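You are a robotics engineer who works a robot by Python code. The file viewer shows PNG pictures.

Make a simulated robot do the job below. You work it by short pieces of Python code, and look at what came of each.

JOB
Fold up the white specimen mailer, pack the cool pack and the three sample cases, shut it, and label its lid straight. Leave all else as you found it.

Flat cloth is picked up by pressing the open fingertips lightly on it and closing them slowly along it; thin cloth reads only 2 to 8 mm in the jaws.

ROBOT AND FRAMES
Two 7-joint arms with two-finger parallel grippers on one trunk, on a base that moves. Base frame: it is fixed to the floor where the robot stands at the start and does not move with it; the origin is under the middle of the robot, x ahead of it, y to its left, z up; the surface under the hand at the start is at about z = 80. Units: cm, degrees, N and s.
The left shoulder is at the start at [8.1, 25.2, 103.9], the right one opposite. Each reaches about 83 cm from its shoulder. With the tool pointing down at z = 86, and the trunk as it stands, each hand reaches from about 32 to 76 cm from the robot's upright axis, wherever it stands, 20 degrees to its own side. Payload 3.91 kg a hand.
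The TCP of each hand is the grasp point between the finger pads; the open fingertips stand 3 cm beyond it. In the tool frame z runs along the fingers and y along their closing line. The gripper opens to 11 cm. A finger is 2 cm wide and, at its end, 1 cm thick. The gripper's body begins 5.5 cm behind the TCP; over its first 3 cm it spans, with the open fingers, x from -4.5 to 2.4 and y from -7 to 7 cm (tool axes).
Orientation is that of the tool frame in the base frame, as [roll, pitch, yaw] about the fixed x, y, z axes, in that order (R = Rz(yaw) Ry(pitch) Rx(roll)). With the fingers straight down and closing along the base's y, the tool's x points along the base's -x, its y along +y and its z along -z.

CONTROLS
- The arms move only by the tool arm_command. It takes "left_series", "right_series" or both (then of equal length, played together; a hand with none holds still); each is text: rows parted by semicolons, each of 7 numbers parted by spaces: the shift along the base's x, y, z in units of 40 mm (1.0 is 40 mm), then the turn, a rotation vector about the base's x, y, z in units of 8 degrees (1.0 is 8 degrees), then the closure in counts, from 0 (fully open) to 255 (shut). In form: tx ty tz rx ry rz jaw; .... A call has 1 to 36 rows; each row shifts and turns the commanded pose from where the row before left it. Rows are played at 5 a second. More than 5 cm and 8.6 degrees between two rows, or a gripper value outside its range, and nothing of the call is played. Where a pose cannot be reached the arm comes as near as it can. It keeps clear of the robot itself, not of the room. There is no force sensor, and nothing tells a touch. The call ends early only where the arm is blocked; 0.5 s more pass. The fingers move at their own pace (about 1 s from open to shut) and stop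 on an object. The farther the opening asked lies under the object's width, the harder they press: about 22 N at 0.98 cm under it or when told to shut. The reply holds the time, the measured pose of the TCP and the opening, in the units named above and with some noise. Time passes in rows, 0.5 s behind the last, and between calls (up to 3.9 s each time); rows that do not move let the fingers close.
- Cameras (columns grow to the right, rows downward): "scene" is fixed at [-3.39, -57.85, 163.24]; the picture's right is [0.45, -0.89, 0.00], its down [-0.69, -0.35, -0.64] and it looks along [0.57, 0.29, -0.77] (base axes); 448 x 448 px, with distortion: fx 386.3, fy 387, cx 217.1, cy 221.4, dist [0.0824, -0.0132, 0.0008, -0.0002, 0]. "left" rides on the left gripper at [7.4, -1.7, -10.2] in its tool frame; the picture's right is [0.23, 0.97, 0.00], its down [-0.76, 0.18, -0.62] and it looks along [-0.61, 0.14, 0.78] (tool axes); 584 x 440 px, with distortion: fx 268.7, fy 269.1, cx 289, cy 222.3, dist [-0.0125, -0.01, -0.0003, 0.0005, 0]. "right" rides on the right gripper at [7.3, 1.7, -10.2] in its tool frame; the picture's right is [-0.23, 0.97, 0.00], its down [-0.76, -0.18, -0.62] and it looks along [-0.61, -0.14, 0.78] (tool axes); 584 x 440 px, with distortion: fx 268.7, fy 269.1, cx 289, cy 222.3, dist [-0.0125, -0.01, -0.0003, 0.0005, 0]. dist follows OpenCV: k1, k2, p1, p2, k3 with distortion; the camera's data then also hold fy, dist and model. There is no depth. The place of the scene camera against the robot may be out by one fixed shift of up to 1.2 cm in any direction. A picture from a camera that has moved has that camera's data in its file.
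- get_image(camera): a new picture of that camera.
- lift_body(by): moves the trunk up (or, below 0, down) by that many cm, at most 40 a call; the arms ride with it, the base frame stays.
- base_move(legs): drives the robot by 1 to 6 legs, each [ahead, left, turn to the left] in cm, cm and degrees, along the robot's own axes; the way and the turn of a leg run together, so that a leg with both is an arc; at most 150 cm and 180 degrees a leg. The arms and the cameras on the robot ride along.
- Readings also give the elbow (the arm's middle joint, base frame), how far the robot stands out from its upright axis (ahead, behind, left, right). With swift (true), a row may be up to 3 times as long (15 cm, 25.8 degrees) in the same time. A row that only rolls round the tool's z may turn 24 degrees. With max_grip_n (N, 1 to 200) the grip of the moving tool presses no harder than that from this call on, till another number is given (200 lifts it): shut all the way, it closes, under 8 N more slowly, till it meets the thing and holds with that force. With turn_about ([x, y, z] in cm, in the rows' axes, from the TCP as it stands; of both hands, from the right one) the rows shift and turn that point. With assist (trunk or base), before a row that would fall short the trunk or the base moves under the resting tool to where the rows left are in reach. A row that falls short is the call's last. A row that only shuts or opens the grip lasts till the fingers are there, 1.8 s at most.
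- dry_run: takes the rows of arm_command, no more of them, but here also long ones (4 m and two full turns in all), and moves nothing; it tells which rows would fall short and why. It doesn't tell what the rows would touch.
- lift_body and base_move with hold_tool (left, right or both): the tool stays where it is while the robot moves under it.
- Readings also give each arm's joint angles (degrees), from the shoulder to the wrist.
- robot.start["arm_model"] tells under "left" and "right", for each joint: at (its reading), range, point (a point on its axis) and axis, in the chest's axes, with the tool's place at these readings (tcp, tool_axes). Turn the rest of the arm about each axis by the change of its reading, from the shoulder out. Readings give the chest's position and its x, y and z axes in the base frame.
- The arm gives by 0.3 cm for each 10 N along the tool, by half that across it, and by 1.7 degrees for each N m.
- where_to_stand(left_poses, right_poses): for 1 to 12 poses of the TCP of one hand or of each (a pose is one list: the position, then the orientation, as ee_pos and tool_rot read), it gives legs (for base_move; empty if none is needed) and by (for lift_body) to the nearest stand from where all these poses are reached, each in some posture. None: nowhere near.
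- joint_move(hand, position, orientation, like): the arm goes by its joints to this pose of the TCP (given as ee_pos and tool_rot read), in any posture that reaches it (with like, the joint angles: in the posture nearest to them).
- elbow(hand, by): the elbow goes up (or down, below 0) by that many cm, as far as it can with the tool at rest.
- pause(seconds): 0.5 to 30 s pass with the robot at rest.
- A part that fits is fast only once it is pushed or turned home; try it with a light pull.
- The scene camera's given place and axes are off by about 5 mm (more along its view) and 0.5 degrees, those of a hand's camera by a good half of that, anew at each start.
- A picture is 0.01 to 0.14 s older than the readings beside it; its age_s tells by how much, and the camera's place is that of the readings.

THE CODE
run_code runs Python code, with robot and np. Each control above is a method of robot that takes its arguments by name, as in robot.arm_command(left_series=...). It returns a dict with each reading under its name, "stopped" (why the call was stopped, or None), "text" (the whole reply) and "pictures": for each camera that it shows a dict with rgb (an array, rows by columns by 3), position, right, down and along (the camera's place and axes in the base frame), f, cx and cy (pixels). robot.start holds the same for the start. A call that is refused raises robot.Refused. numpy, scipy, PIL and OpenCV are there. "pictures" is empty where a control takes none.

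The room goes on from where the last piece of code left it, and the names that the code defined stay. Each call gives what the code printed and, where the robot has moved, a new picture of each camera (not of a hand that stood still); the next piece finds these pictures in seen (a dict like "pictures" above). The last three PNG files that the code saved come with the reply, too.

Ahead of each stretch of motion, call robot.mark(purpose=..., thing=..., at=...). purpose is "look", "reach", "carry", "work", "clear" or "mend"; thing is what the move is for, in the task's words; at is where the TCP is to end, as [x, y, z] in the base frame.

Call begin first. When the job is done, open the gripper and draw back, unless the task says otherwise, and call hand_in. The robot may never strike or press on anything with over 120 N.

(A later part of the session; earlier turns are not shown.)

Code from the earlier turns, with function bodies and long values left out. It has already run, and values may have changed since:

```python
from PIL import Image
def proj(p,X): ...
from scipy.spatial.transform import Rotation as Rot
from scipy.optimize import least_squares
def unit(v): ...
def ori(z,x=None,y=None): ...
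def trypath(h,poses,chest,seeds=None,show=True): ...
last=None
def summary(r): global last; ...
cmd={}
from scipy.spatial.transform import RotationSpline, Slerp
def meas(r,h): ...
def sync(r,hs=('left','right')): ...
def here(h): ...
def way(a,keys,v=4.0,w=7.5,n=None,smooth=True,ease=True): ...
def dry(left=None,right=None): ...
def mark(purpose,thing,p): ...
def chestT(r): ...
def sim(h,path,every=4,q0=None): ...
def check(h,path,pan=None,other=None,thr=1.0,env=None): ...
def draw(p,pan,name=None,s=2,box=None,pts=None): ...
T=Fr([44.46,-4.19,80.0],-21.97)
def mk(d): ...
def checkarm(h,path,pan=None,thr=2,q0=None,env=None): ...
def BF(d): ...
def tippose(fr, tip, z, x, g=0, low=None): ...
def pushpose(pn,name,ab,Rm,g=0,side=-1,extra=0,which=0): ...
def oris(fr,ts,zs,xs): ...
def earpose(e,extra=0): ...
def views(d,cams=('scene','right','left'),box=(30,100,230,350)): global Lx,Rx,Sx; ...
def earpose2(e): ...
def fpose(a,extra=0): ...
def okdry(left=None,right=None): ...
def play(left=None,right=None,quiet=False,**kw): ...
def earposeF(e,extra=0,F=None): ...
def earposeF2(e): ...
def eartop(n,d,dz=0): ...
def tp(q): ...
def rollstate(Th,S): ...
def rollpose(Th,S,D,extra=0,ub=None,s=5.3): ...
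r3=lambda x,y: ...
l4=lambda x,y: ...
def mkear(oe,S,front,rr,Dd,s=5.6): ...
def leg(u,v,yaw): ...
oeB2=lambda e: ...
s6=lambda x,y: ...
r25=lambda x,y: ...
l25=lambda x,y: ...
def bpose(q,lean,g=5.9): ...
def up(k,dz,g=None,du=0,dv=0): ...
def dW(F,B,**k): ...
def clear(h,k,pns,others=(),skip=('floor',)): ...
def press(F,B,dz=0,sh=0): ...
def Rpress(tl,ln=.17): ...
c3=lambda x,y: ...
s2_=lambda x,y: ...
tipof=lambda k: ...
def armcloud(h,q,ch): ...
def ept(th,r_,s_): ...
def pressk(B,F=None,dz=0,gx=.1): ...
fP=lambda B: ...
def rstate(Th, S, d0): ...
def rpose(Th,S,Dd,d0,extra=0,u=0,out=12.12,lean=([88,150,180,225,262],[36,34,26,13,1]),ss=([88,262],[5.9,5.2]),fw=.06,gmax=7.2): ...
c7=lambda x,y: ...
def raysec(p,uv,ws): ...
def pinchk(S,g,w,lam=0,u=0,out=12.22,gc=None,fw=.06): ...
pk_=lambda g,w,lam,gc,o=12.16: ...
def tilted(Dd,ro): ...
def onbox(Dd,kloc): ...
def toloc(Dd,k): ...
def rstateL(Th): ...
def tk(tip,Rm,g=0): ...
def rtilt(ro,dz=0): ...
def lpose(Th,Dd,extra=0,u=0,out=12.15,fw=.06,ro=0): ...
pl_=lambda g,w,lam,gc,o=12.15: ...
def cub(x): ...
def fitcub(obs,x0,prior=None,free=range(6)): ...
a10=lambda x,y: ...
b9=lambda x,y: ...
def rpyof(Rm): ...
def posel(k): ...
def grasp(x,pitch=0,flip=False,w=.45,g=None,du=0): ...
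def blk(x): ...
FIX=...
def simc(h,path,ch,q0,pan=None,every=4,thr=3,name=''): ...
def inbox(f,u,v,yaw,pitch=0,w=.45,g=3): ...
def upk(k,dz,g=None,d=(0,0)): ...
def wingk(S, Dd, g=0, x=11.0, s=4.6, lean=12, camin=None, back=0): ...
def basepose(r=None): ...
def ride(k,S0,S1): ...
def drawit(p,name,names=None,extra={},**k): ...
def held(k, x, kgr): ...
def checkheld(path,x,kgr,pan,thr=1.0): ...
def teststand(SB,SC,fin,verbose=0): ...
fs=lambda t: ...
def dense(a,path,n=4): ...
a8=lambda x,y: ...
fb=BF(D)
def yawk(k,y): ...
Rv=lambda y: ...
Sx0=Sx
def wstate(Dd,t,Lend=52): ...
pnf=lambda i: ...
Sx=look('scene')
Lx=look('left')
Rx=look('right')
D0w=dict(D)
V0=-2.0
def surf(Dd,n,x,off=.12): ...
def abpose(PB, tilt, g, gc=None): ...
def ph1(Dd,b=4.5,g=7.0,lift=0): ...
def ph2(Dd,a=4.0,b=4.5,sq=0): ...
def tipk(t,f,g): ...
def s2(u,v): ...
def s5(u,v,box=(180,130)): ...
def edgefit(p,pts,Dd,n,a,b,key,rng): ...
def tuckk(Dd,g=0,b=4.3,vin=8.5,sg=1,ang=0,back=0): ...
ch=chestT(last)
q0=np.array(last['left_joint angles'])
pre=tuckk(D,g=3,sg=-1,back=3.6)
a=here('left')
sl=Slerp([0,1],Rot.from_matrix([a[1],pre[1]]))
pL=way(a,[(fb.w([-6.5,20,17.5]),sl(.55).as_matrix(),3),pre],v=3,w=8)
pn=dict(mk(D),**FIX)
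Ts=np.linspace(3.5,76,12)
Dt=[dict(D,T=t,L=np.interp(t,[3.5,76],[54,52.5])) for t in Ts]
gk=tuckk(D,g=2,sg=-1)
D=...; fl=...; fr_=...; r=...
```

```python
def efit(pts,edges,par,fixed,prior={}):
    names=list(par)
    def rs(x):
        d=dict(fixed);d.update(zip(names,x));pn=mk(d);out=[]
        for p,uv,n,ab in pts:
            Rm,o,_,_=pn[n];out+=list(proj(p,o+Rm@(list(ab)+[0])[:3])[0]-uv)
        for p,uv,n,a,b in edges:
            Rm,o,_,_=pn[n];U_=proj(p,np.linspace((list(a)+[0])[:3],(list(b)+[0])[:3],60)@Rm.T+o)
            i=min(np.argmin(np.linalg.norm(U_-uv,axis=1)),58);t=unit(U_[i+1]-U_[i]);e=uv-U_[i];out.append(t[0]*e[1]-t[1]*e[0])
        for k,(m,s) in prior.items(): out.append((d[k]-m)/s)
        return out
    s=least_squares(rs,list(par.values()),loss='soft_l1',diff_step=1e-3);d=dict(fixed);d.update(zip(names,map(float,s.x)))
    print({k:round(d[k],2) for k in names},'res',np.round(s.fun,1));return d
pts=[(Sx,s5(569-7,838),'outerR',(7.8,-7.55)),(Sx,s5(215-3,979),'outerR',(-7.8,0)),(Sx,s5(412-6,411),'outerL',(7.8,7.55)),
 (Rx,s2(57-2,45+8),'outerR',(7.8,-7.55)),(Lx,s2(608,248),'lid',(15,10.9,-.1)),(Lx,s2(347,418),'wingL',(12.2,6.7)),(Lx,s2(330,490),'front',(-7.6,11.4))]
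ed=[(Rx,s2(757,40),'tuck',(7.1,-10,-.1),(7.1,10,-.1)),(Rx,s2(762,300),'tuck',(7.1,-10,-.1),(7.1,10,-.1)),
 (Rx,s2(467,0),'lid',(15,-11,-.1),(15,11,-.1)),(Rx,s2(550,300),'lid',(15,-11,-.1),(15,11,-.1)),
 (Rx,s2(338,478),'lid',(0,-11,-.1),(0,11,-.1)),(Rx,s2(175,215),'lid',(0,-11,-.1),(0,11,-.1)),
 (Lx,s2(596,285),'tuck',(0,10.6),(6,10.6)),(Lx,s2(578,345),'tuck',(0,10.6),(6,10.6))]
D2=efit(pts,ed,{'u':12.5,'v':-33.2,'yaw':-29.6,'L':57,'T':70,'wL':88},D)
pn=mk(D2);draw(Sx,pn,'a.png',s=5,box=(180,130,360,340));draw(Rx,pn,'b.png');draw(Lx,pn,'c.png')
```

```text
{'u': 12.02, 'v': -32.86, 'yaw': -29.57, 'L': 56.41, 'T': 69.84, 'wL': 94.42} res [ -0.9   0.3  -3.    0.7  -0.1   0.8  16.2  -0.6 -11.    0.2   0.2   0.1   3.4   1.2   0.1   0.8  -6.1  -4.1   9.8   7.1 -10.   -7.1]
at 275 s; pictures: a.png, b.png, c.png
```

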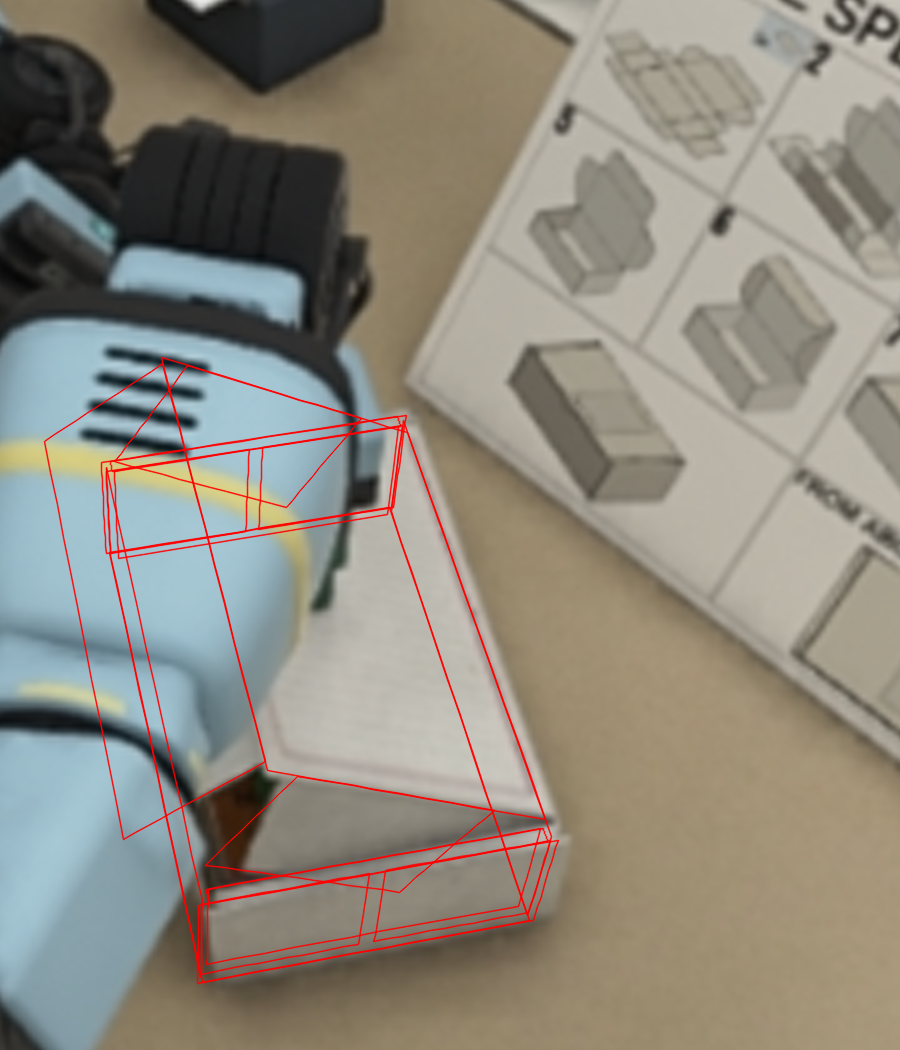

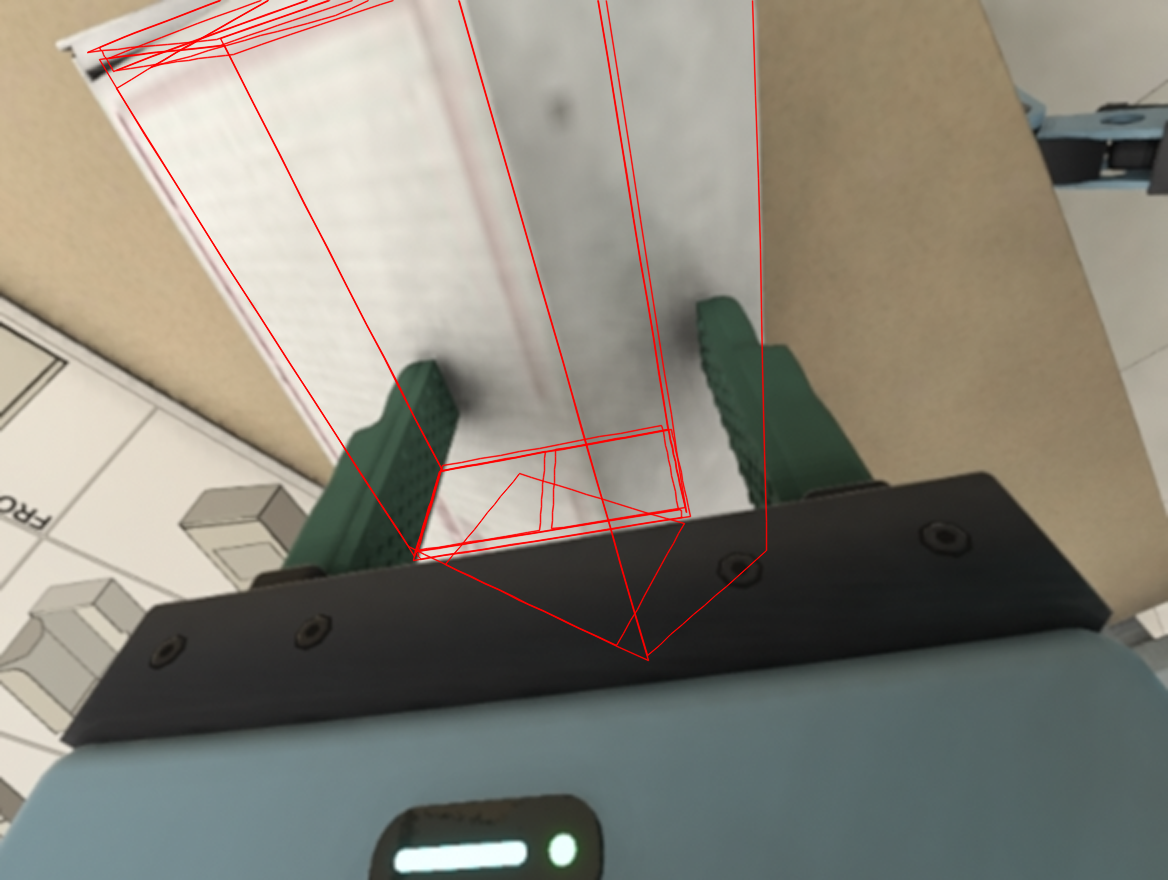

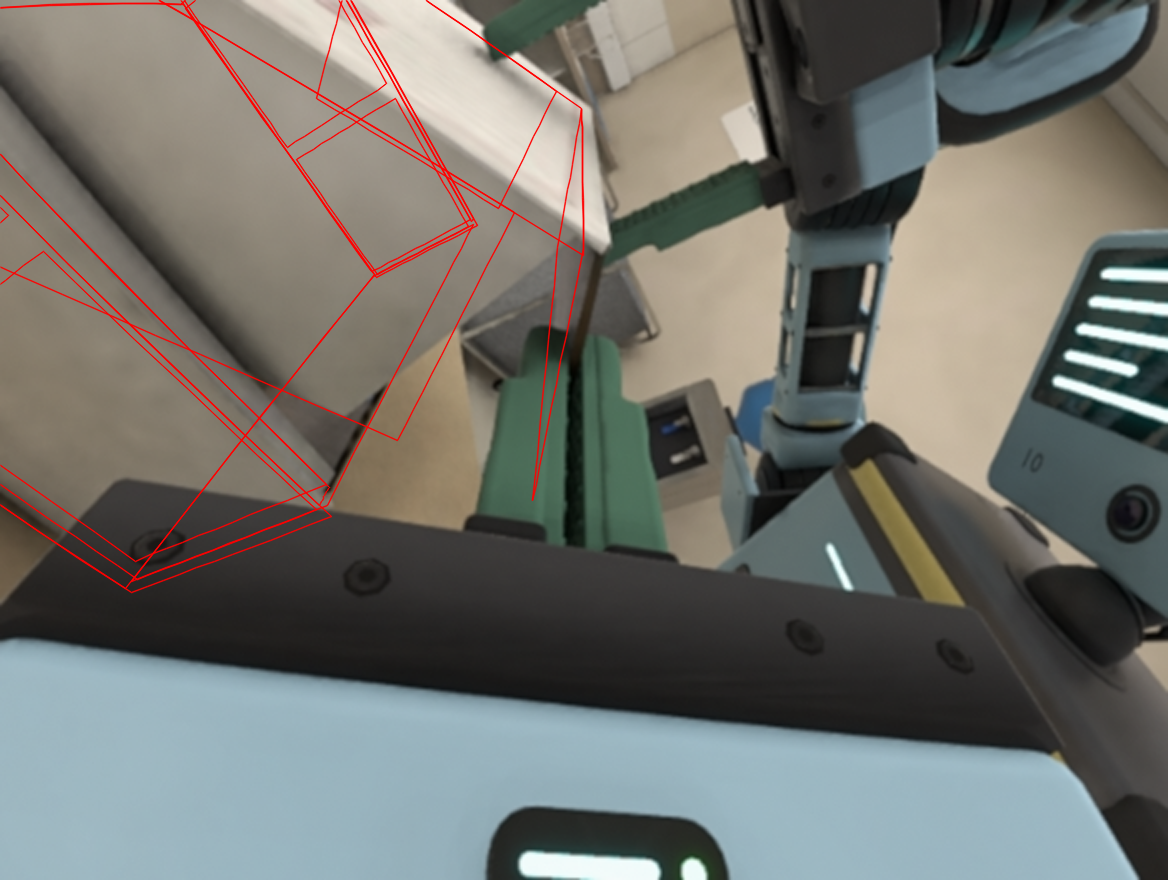

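```python
A=draw(Sx0,{},None,s=9,box=(205,270,305,335));B_=draw(Sx,{},None,s=9,box=(205,270,305,335))
Image.fromarray(np.vstack([A,B_])).save('a.png')
draw(Rx,{},'b.png',s=6,box=(0,0,160,120))
draw(Lx,{},'c.png',s=3.4,box=(0,0,340,300))
```

```text
at 275 s; pictures: a.png, b.png, c.png
```

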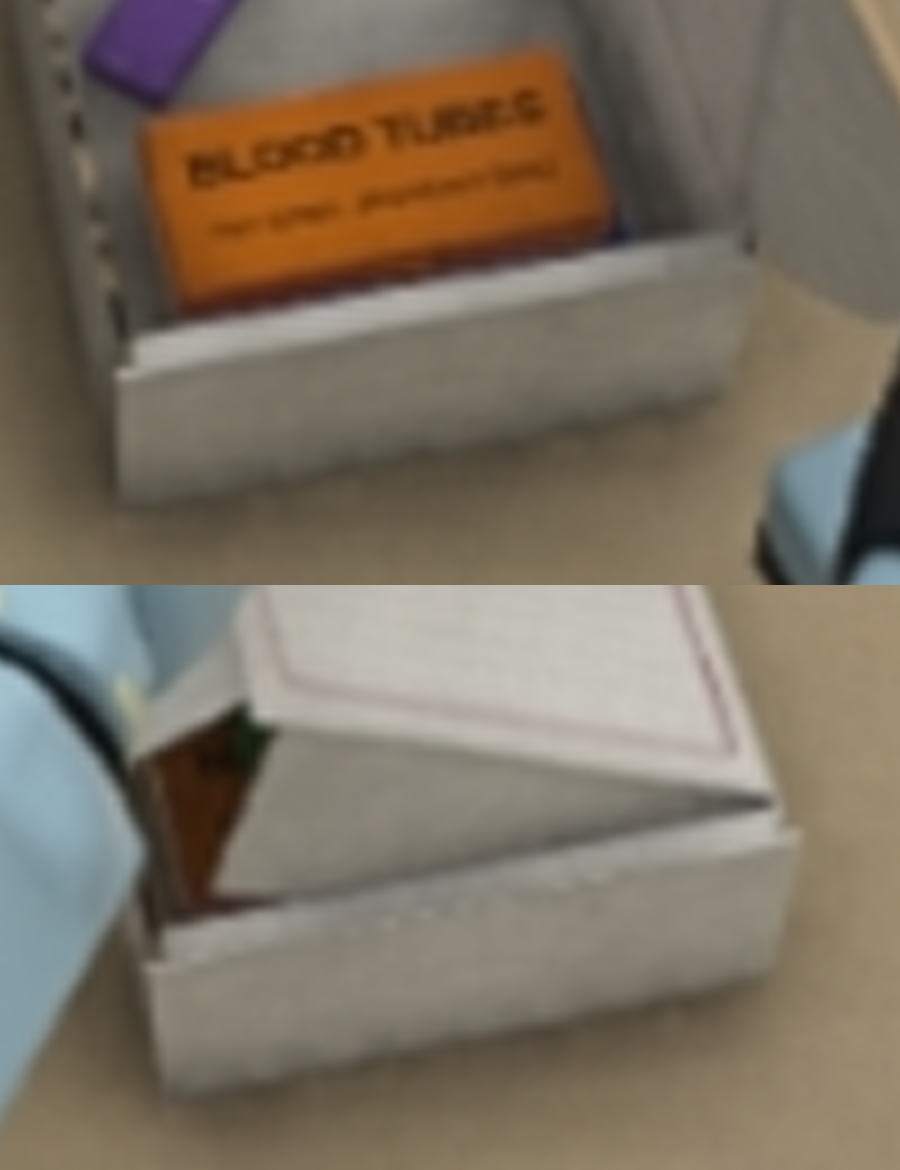

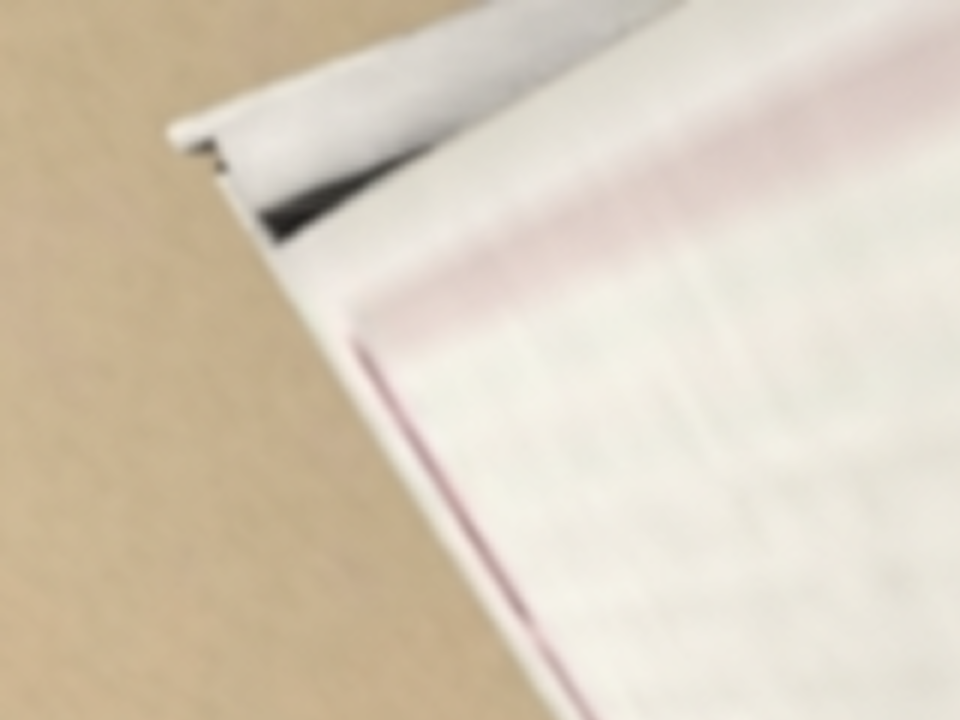

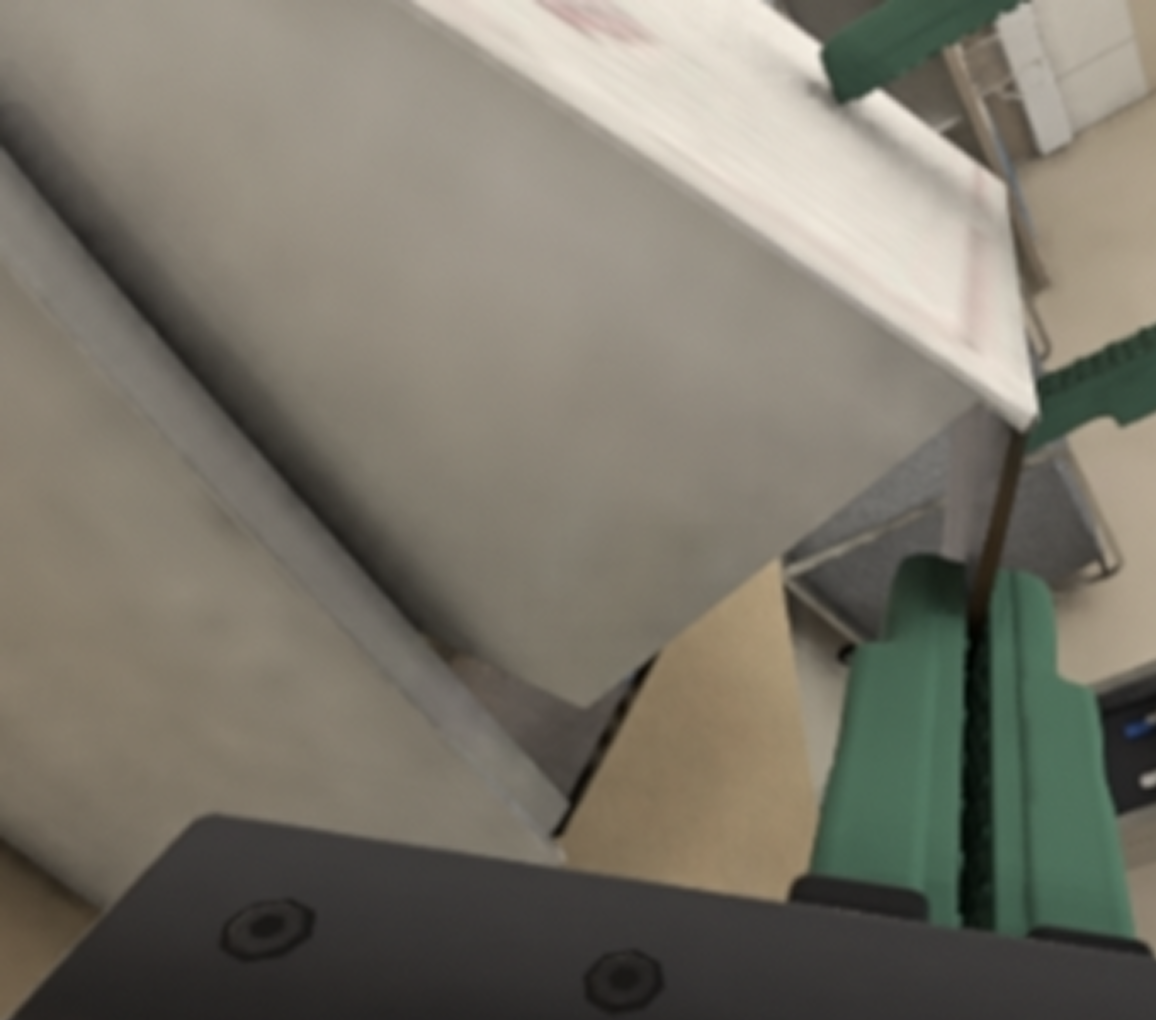

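```python
def s9(u,v): return np.array([(u+.5)/9-.5+205,(v+.5)/9-.5+270])
pn0=mk(D0w);pts=[]
for ab,b4,af in[((-7.8,-7.55),(120,372),(148,378)),((-7.8,0),(122,503),(165,512)),((7.8,-7.55),(757,262),(801,245)),((7.8,0),(728,395),(770,385))]:
    Rm,o,_,_=pn0['outerR'];m=proj(Sx0,o+Rm@[ab[0],ab[1],0])[0];off=s9(*b4)-m;print(off)
    pts+=[(Sx,s9(*af)-off,'outerR',ab)]*2
s34=lambda u,v:np.array([(u+.5)/3.4-.5,(v+.5)/3.4-.5])
pts+=[(Rx,np.array([29.3,21.8]),'outerR',(7.9,-7.65,-.1)),(Lx,s34(1030,428),'lid',(15.05,11.1,-.1)),(Lx,s34(583,708),'wingL',(12.2,6.7,-.1)),(Lx,s34(1005,185),'lid',(15.05,-11,-.15)),(Lx,s34(560,852),'outerL',(-7.8,7.6,-.1))]
ed=[(Rx,s2(757,40),'tuck',(7.1,-10,-.1),(7.1,10,-.1)),(Rx,s2(762,300),'tuck',(7.1,-10,-.1),(7.1,10,-.1)),
 (Rx,s2(467,0),'lid',(15.05,-11,-.15),(15.05,11,-.15)),(Rx,s2(550,300),'lid',(15.05,-11,-.15),(15.05,11,-.15)),
 (Rx,s2(338,478),'lid',(0,-11,-.2),(0,11,-.2)),(Rx,s2(175,215),'lid',(0,-11,-.2),(0,11,-.2)),
 (Lx,s34(1012,460),'tuck',(0,10.6),(6,10.6)),(Lx,s34(982,600),'tuck',(0,10.6),(6,10.6)),
 (Lx,s34(412,0),'lid',(0,11.1,-.1),(15,11.1,-.1)),(Lx,s34(0,148),'bridgeL',(-7.3,.75,-.1),(7.3,.75,-.1)),(Lx,s34(565,800),'bridgeL',(-7.6,.75,-.1),(7.3,.75,-.1)),
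 (Lx,s34(50,872),'outerL',(-7.8,0,-.1),(7.8,0,-.1)),(Lx,s34(645,672),'front',(-7.55,-11),(-7.55,11))]
D2=efit(pts,ed,{'u':12.5,'v':-33.2,'yaw':-29.6,'L':57,'T':70,'wL':88,'pitch':-1,'roll':.5,'w':.1,'B':90},D,prior={'B':(90,1)})
pn=mk(D2);draw(Sx,pn,'a.png',s=5,box=(180,130,360,340));draw(Rx,pn,'b.png');draw(Lx,pn,'c.png')
Rm,o,_,_=pn['floor'];print([round((o+Rm@[a,b,0])[2],2) for a in(-7.6,7.6) for b in(-12,12)])
```

```text
[ 0.49 -0.09]
[ 0.77 -1.02]
[-0.74  0.78]
[ 0.79 -0.42]
{'u': 12.5, 'v': -33.33, 'yaw': -29.74, 'L': 55.61, 'T': 69.74, 'wL': 90.78, 'pitch': -3.08, 'roll': 0.47, 'w': 0.42, 'B': 90.39} res [-0.1 -0.  -0.1 -0.  -0.2 -1.  -0.2 -1.  -1.4  0.8 -1.4  0.8  0.2 -0.4  0.2 -0.4 -3.6 -0.1  0.3 -1.   2.   0.6 -1.6  0.   0.3  1.7  0.   0.7  0.1  0.   1.3
 -3.4 -0.8 -2.9 -0.4 -0.3 -0.6  1.2 -0.5  0.4]
[np.float64(0.01), np.float64(0.21), np.float64(0.83), np.float64(1.02)]
at 275 s; pictures: a.png, b.png, c.png
```

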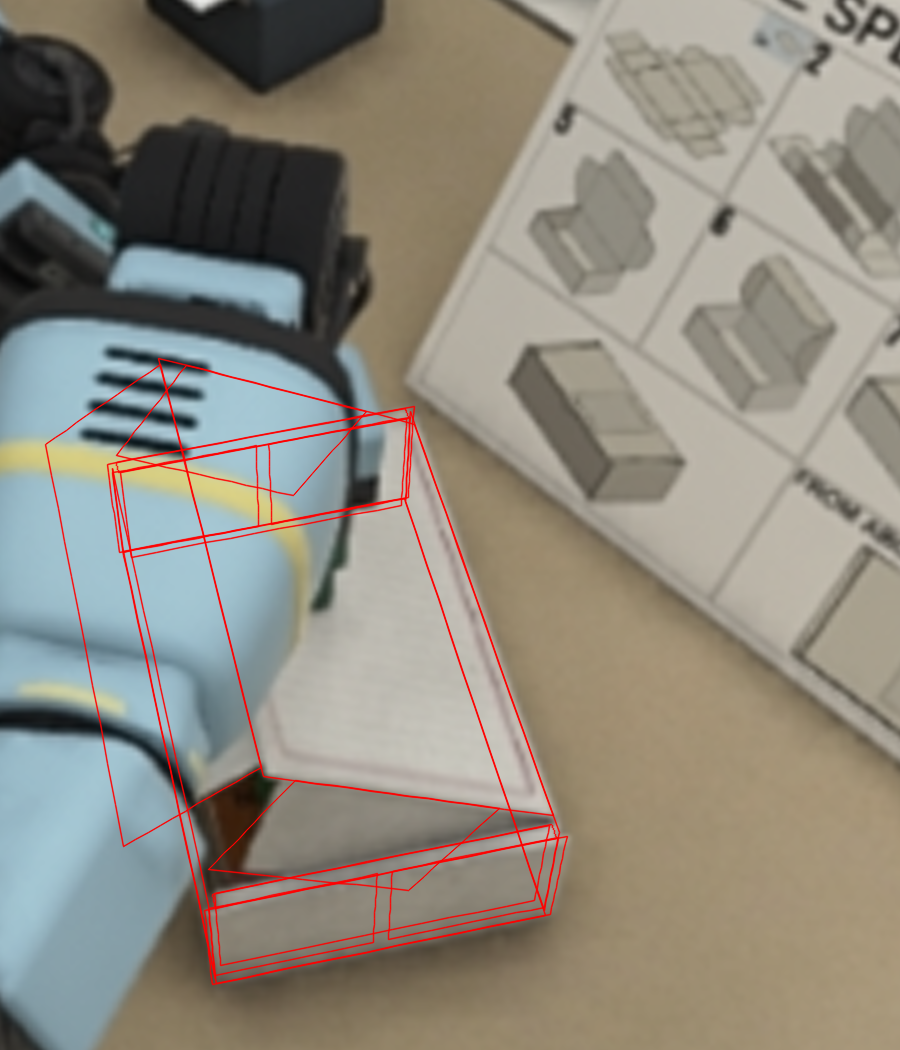

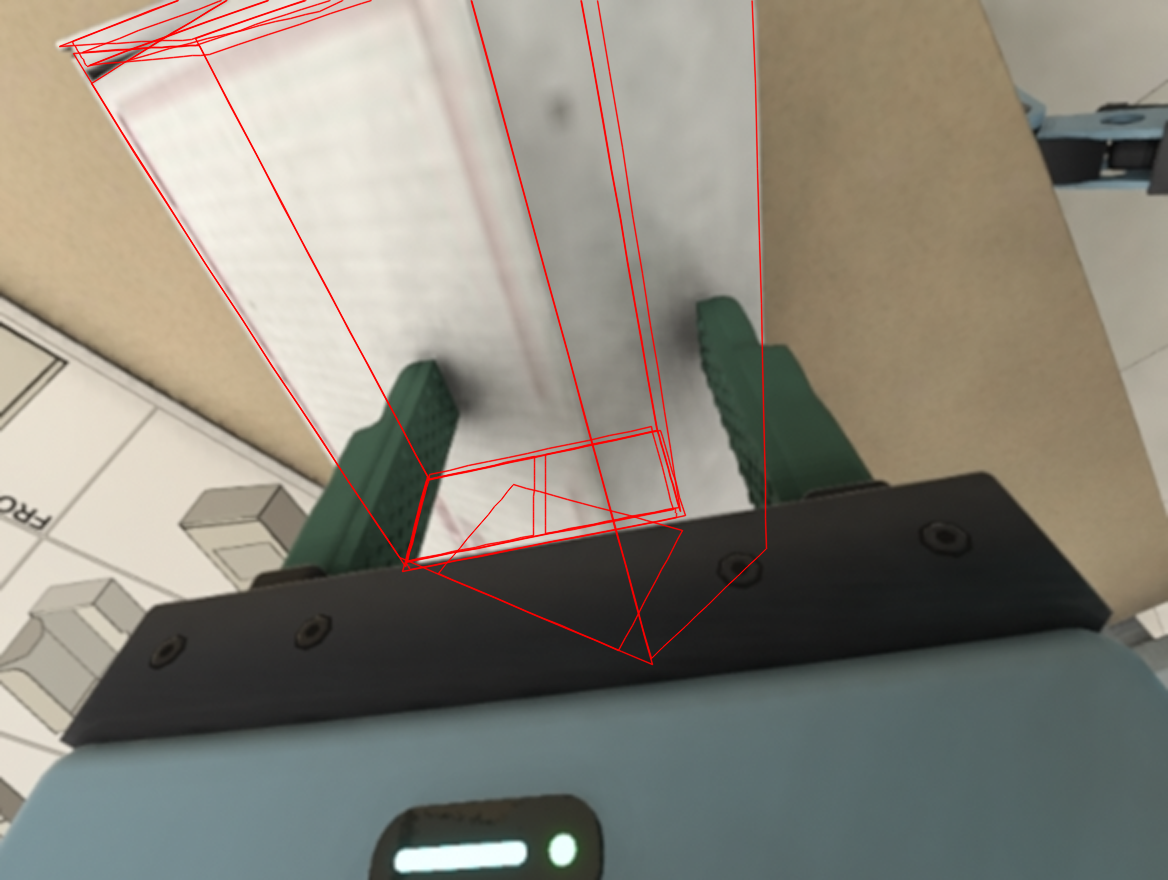

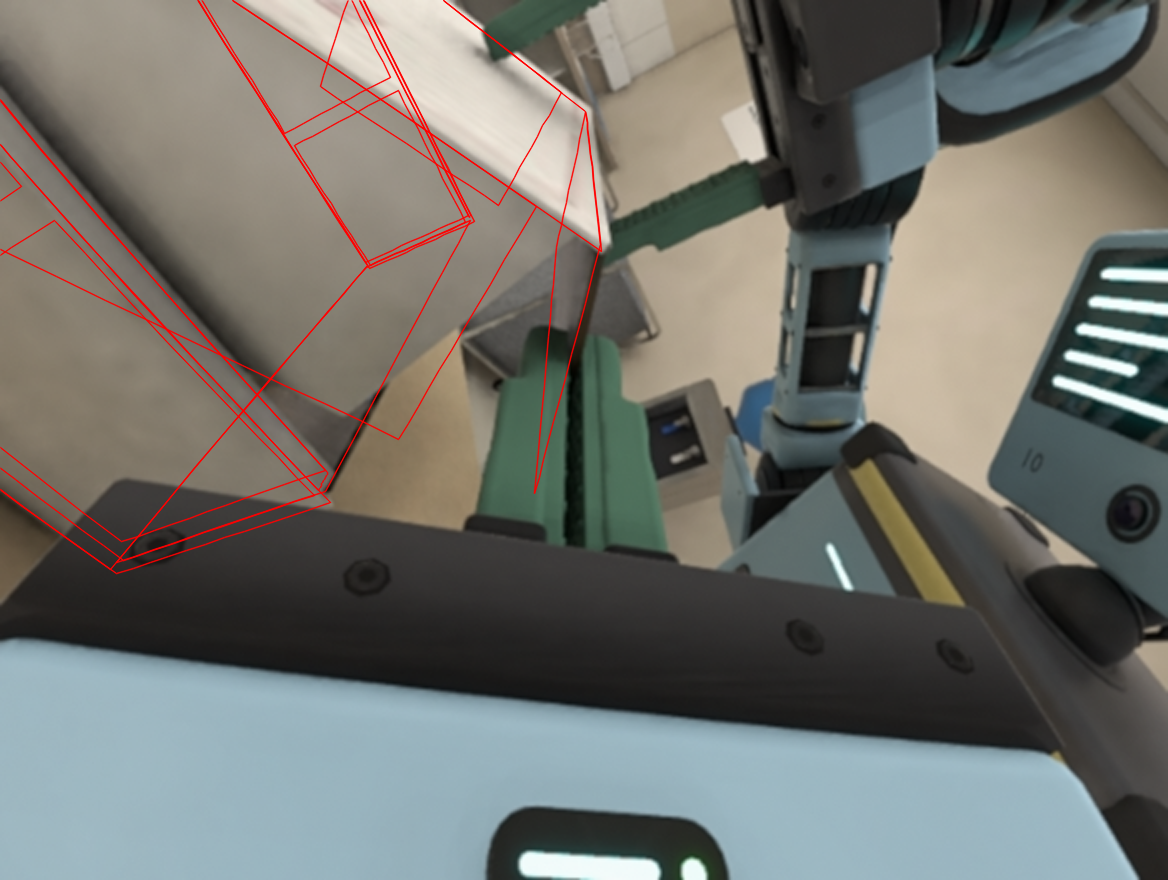

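```python
D2['B']=90;D2['L']=56.0
Dn=dict(D2,pitch=0,roll=0,w=0,L=55.5,wL=89,wR=89);fb=BF(Dn)
def inpanel(Dd,n,k):
    Rm,o,_,_=mk(Dd)[n];return (Rm.T@(k[0]-o),Rm.T@k[1],k[2])
def frompanel(Dd,n,k):
    Rm,o,_,_=mk(Dd)[n];return (o+Rm@k[0],Rm@k[1],k[2])
mL=meas(last,'left')+(0,);kl=inpanel(D2,'tuck',mL);print('left in tuck',kl[0]+3*kl[1][:,2],kl[1])
mR=meas(last,'right');tp=mR[0]+3*mR[1][:,2];e=fb.R[:,0]*last['right_finger_gap']/2
print('A in lid',inpanel(D2,'lid',(tp+e,mR[1],0))[0],'B in tuck',inpanel(D2,'tuck',(tp-e,mR[1],0))[0])
for T_ in(70,78,86,95,104,113):
    d=dict(Dn,T=T_);k=ph2(d,a=3.8,b=4.3);print(T_,fb.l(k[0]),np.degrees(np.arcsin((fb.R.T@k[1])[0,2])).round(1),round(k[2],2),'tip',surf(d,'tuck',7.1))
print(fb.l(mR[0]))
```

```text
left in tuck [ 3.78  8.67 -0.1 ] [[-1.   -0.01 -0.01]
 [ 0.01  0.   -1.  ]
 [ 0.01 -1.   -0.  ]]
A in lid [10.79 -1.81 -0.36] B in tuck [ 3.62 -1.81 -0.53]
70 [-5.1  -2.   16.87] 2.9 6.78 tip [-10.61  -2.    12.07]
78 [-5.14 -2.   16.61] 7.3 6.45 tip [-9.99 -2.   11.3 ]
86 [-5.16 -2.   16.36] 11.7 6.1 tip [-9.28 -2.   10.61]
95 [-5.14 -2.   16.1 ] 16.7 5.66 tip [-8.36 -2.    9.98]
104 [-5.09 -2.   15.86] 21.9 5.19 tip [-7.36 -2.    9.49]
113 [-5.02 -2.   15.65] 27.1 4.69 tip [-6.29 -2.    9.16]
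[-5.36 -1.92 17.25]
at 275 s; pictures: none, as the robot has not moved
```

```python
def blend(A,B,f): return {k:A.get(k,0)*(1-f)+B.get(k,0)*f for k in set(A)|set(B)}
def ph3(Dd,a=4.0,b=4.0,g=None,sq=0,offA=.12):
    PB=surf(Dd,'tuck',b);PA=surf(Dd,'lid',15-a,offA);PB[1]=PA[1]=V0;d=PA-PB;gn=np.linalg.norm(d);g=gn if g is None else g
    return abpose(PA-d/gn*g,np.degrees(np.arctan2(d[2],d[0])),g,g-sq)
D83=dict(Dn,T=83)
klc=inpanel(D2,'tuck',(cmd['left'][0],cmd['left'][1],0))
fs=[.05,.25,.5,.75,.92,1]
gs=[6.95,6.95,6.95,6.55,6.55,6.55]
fl=[frompanel(blend(D2,D83,f),'tuck',klc) for f in fs]
fr_=[ph3(blend(D2,D83,f),g=g) for f,g in zip(fs,gs)]
fl.append(fl[-1]);fr_.append(ph3(D83,sq=.45))
print([(np.round(fb.l(k[0]),2),round(k[2],2)) for k in fr_])
mark('work','mailer tuck flap',fr_[-1][0])
r=play(left=fl,right=fr_);print('elbow',T.l(r['left_elbow']))
D=D83
views(D,box=(180,130,360,340))
```

```text
[(array([-5.83, -2.  , 16.89]), 6.95), (array([-5.7 , -2.  , 16.81]), 6.95), (array([-5.54, -2.  , 16.7 ]), 6.95), (array([-5.18, -2.  , 16.62]), 6.55), (array([-5.07, -2.  , 16.54]), 6.55), (array([-5.01, -2.  , 16.51]), 6.55), (array([-4.82, -2.  , 16.53]), np.float64(5.7))]
left T-pos [ 12.1  -19.57  13.31] z[-0.49 -0.87  0.  ] x[ 0.58 -0.33  0.75] gap 0.21 q[116.  54. -97.  99.   6.  45. -66.] | err [ 0.2  -0.13 -0.01] 0.5deg
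right T-pos [  7.32 -32.53  16.84] z[ 0.11 -0.06 -0.99] x[-0.5  -0.87 -0.  ] gap 6.01 q[144.  13. -97.  83. 103. -87. -21.] | err [-0.    0.14  0.31] 0.4deg
t 276.3 stopped None robot [-39.33  -3.17] -29.83 chest z 104.53
TEXT ["left joints allow a turn about the tool's z of: [160.0, -270.0]", "right joints allow a turn about the tool's z of: [200.0, -150.0]"]
elbow [11.62 25.3  19.89]
at 276 s; pictures: scene, right, left, a.png, b.png, c.png
```

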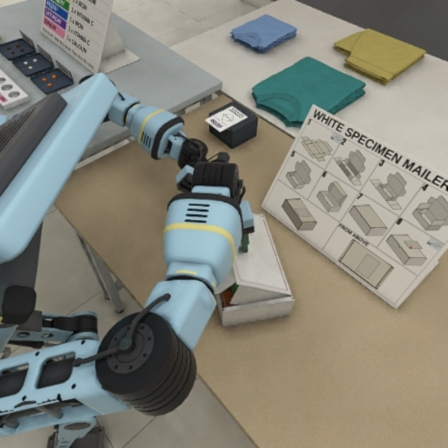

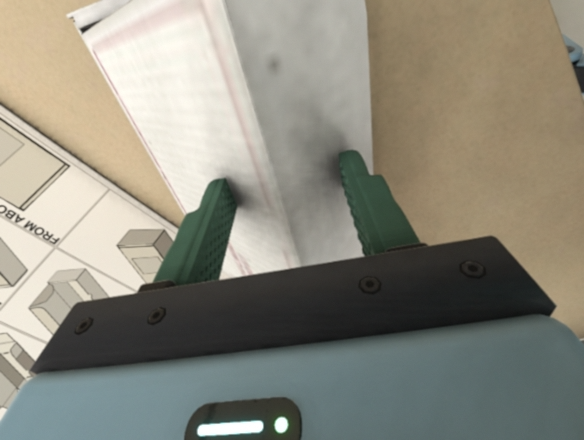

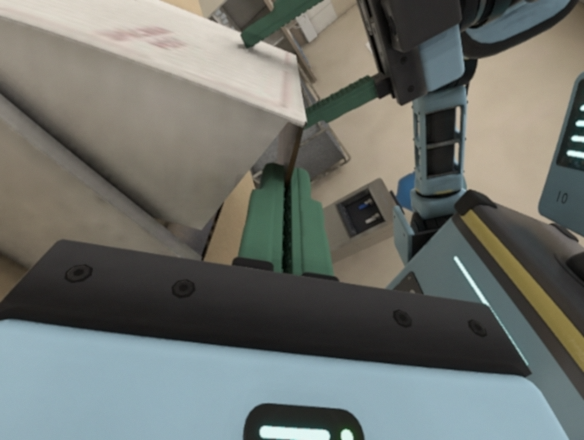

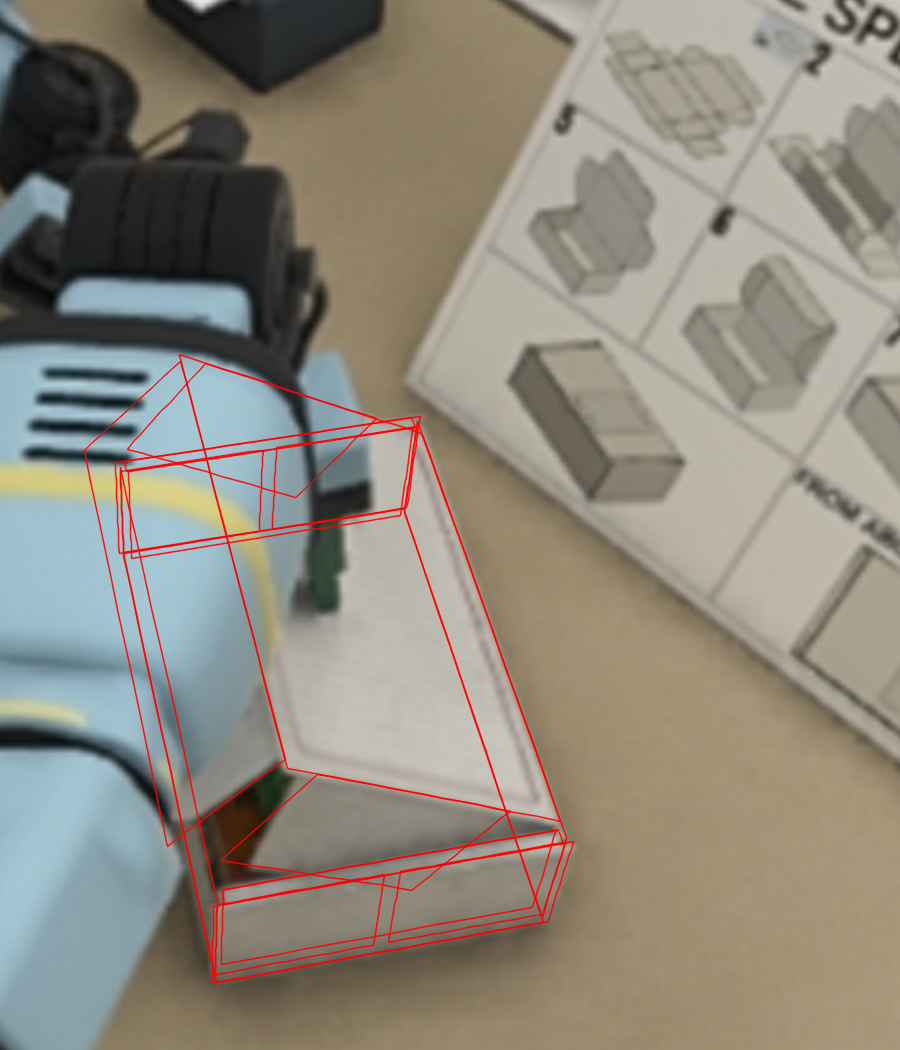

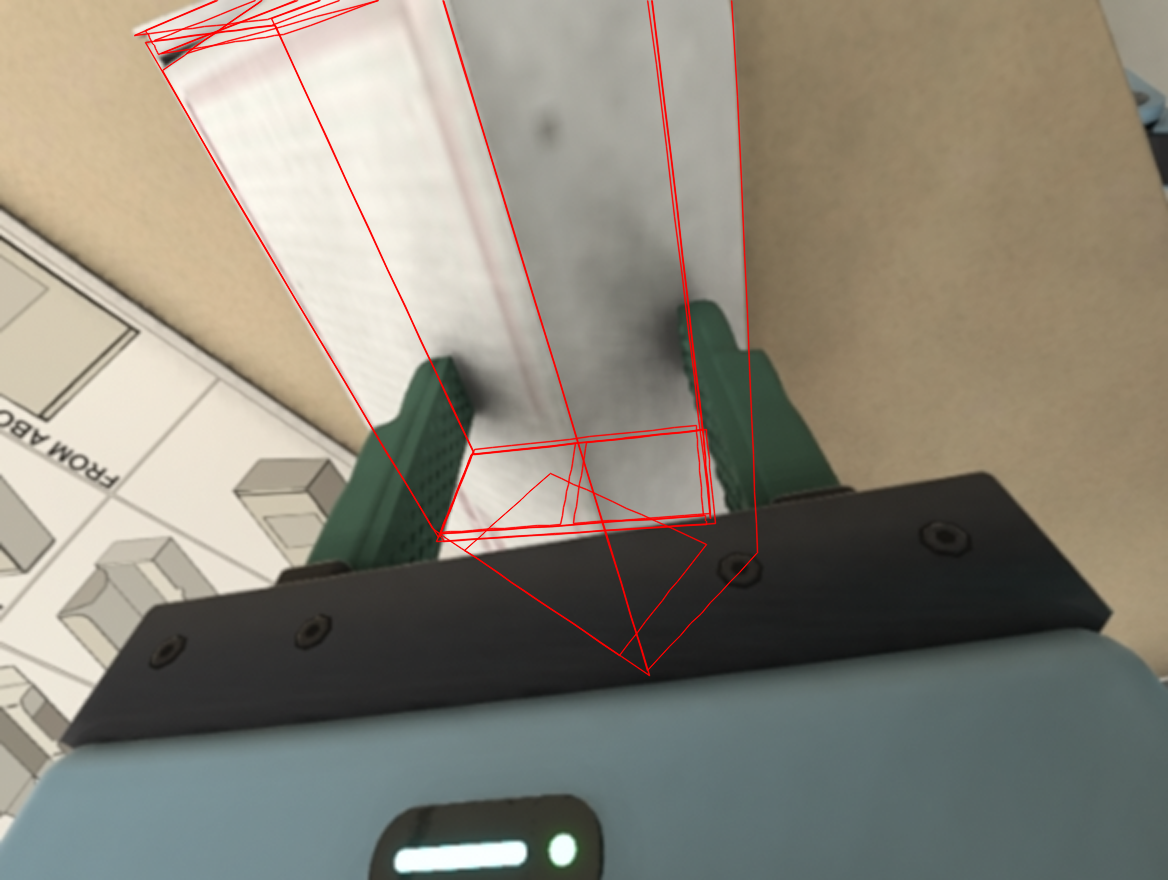

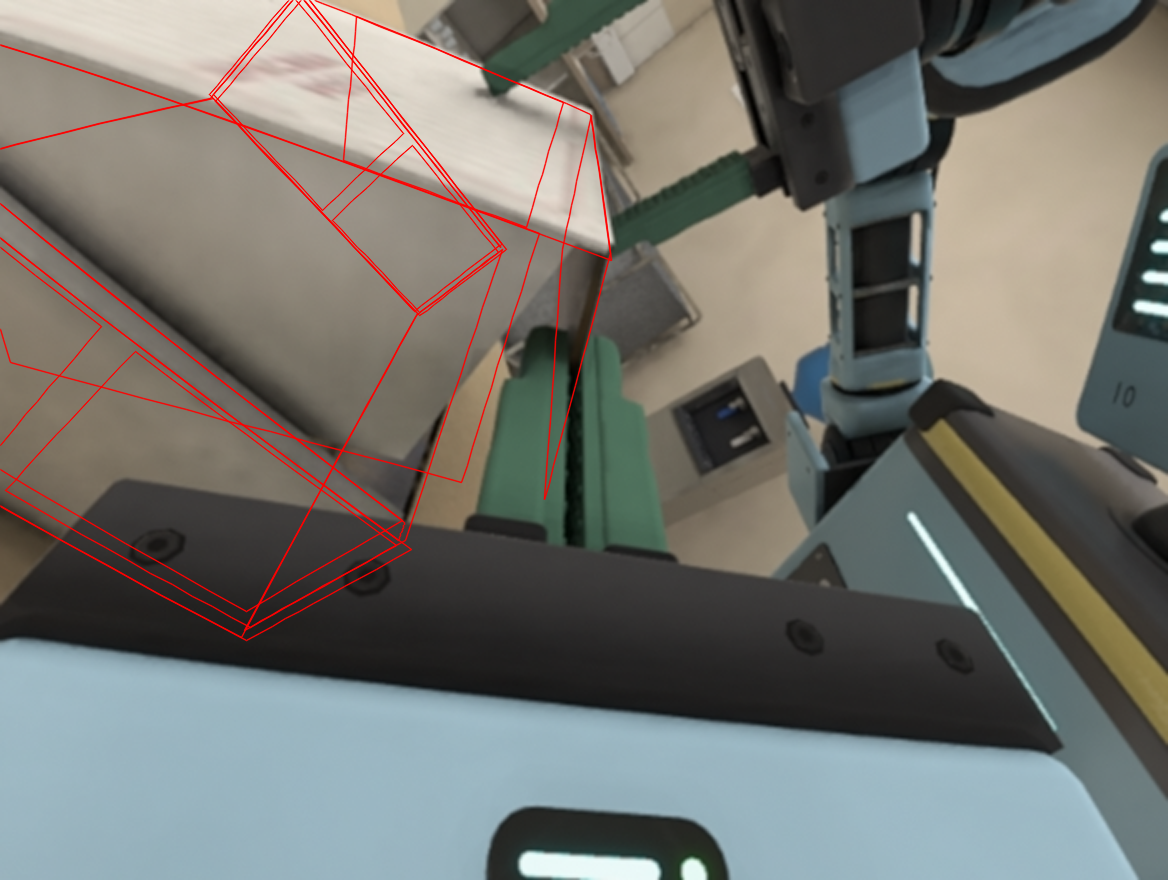

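```python
a=here('left');o0=(a[0],a[1],.8)
pL=[o0]+way(o0,[(a[0]-5.5*a[1][:,2],a[1],.8)],v=1.6)
mark('clear','mailer tuck flap',pL[-1][0])
r=play(left=pL);print('elbow',T.l(r['left_elbow']))
views(D,box=(180,130,360,340))
```

```text
left T-pos [ 14.75 -14.67  13.31] z[-0.49 -0.87  0.  ] x[ 0.57 -0.32  0.75] gap 0.79 q[116.  59. -96.  96.   4.  53. -65.] | err [0.12 0.   0.04] 0.3deg
right T-pos [  7.42 -32.7   16.53] z[ 0.11 -0.06 -0.99] x[-0.5  -0.87 -0.  ] gap 5.75 q[144.  13. -97.  83. 103. -87. -21.] | err [ 0.1  -0.02 -0.  ] 0.2deg
t 278.1 stopped None robot [-39.33  -3.17] -29.83 chest z 104.53
TEXT ["left joints allow a turn about the tool's z of: [160.0, -260.0]"]
elbow [10.26 28.39 20.33]
at 278 s; pictures: scene, left, a.png, b.png, c.png
```

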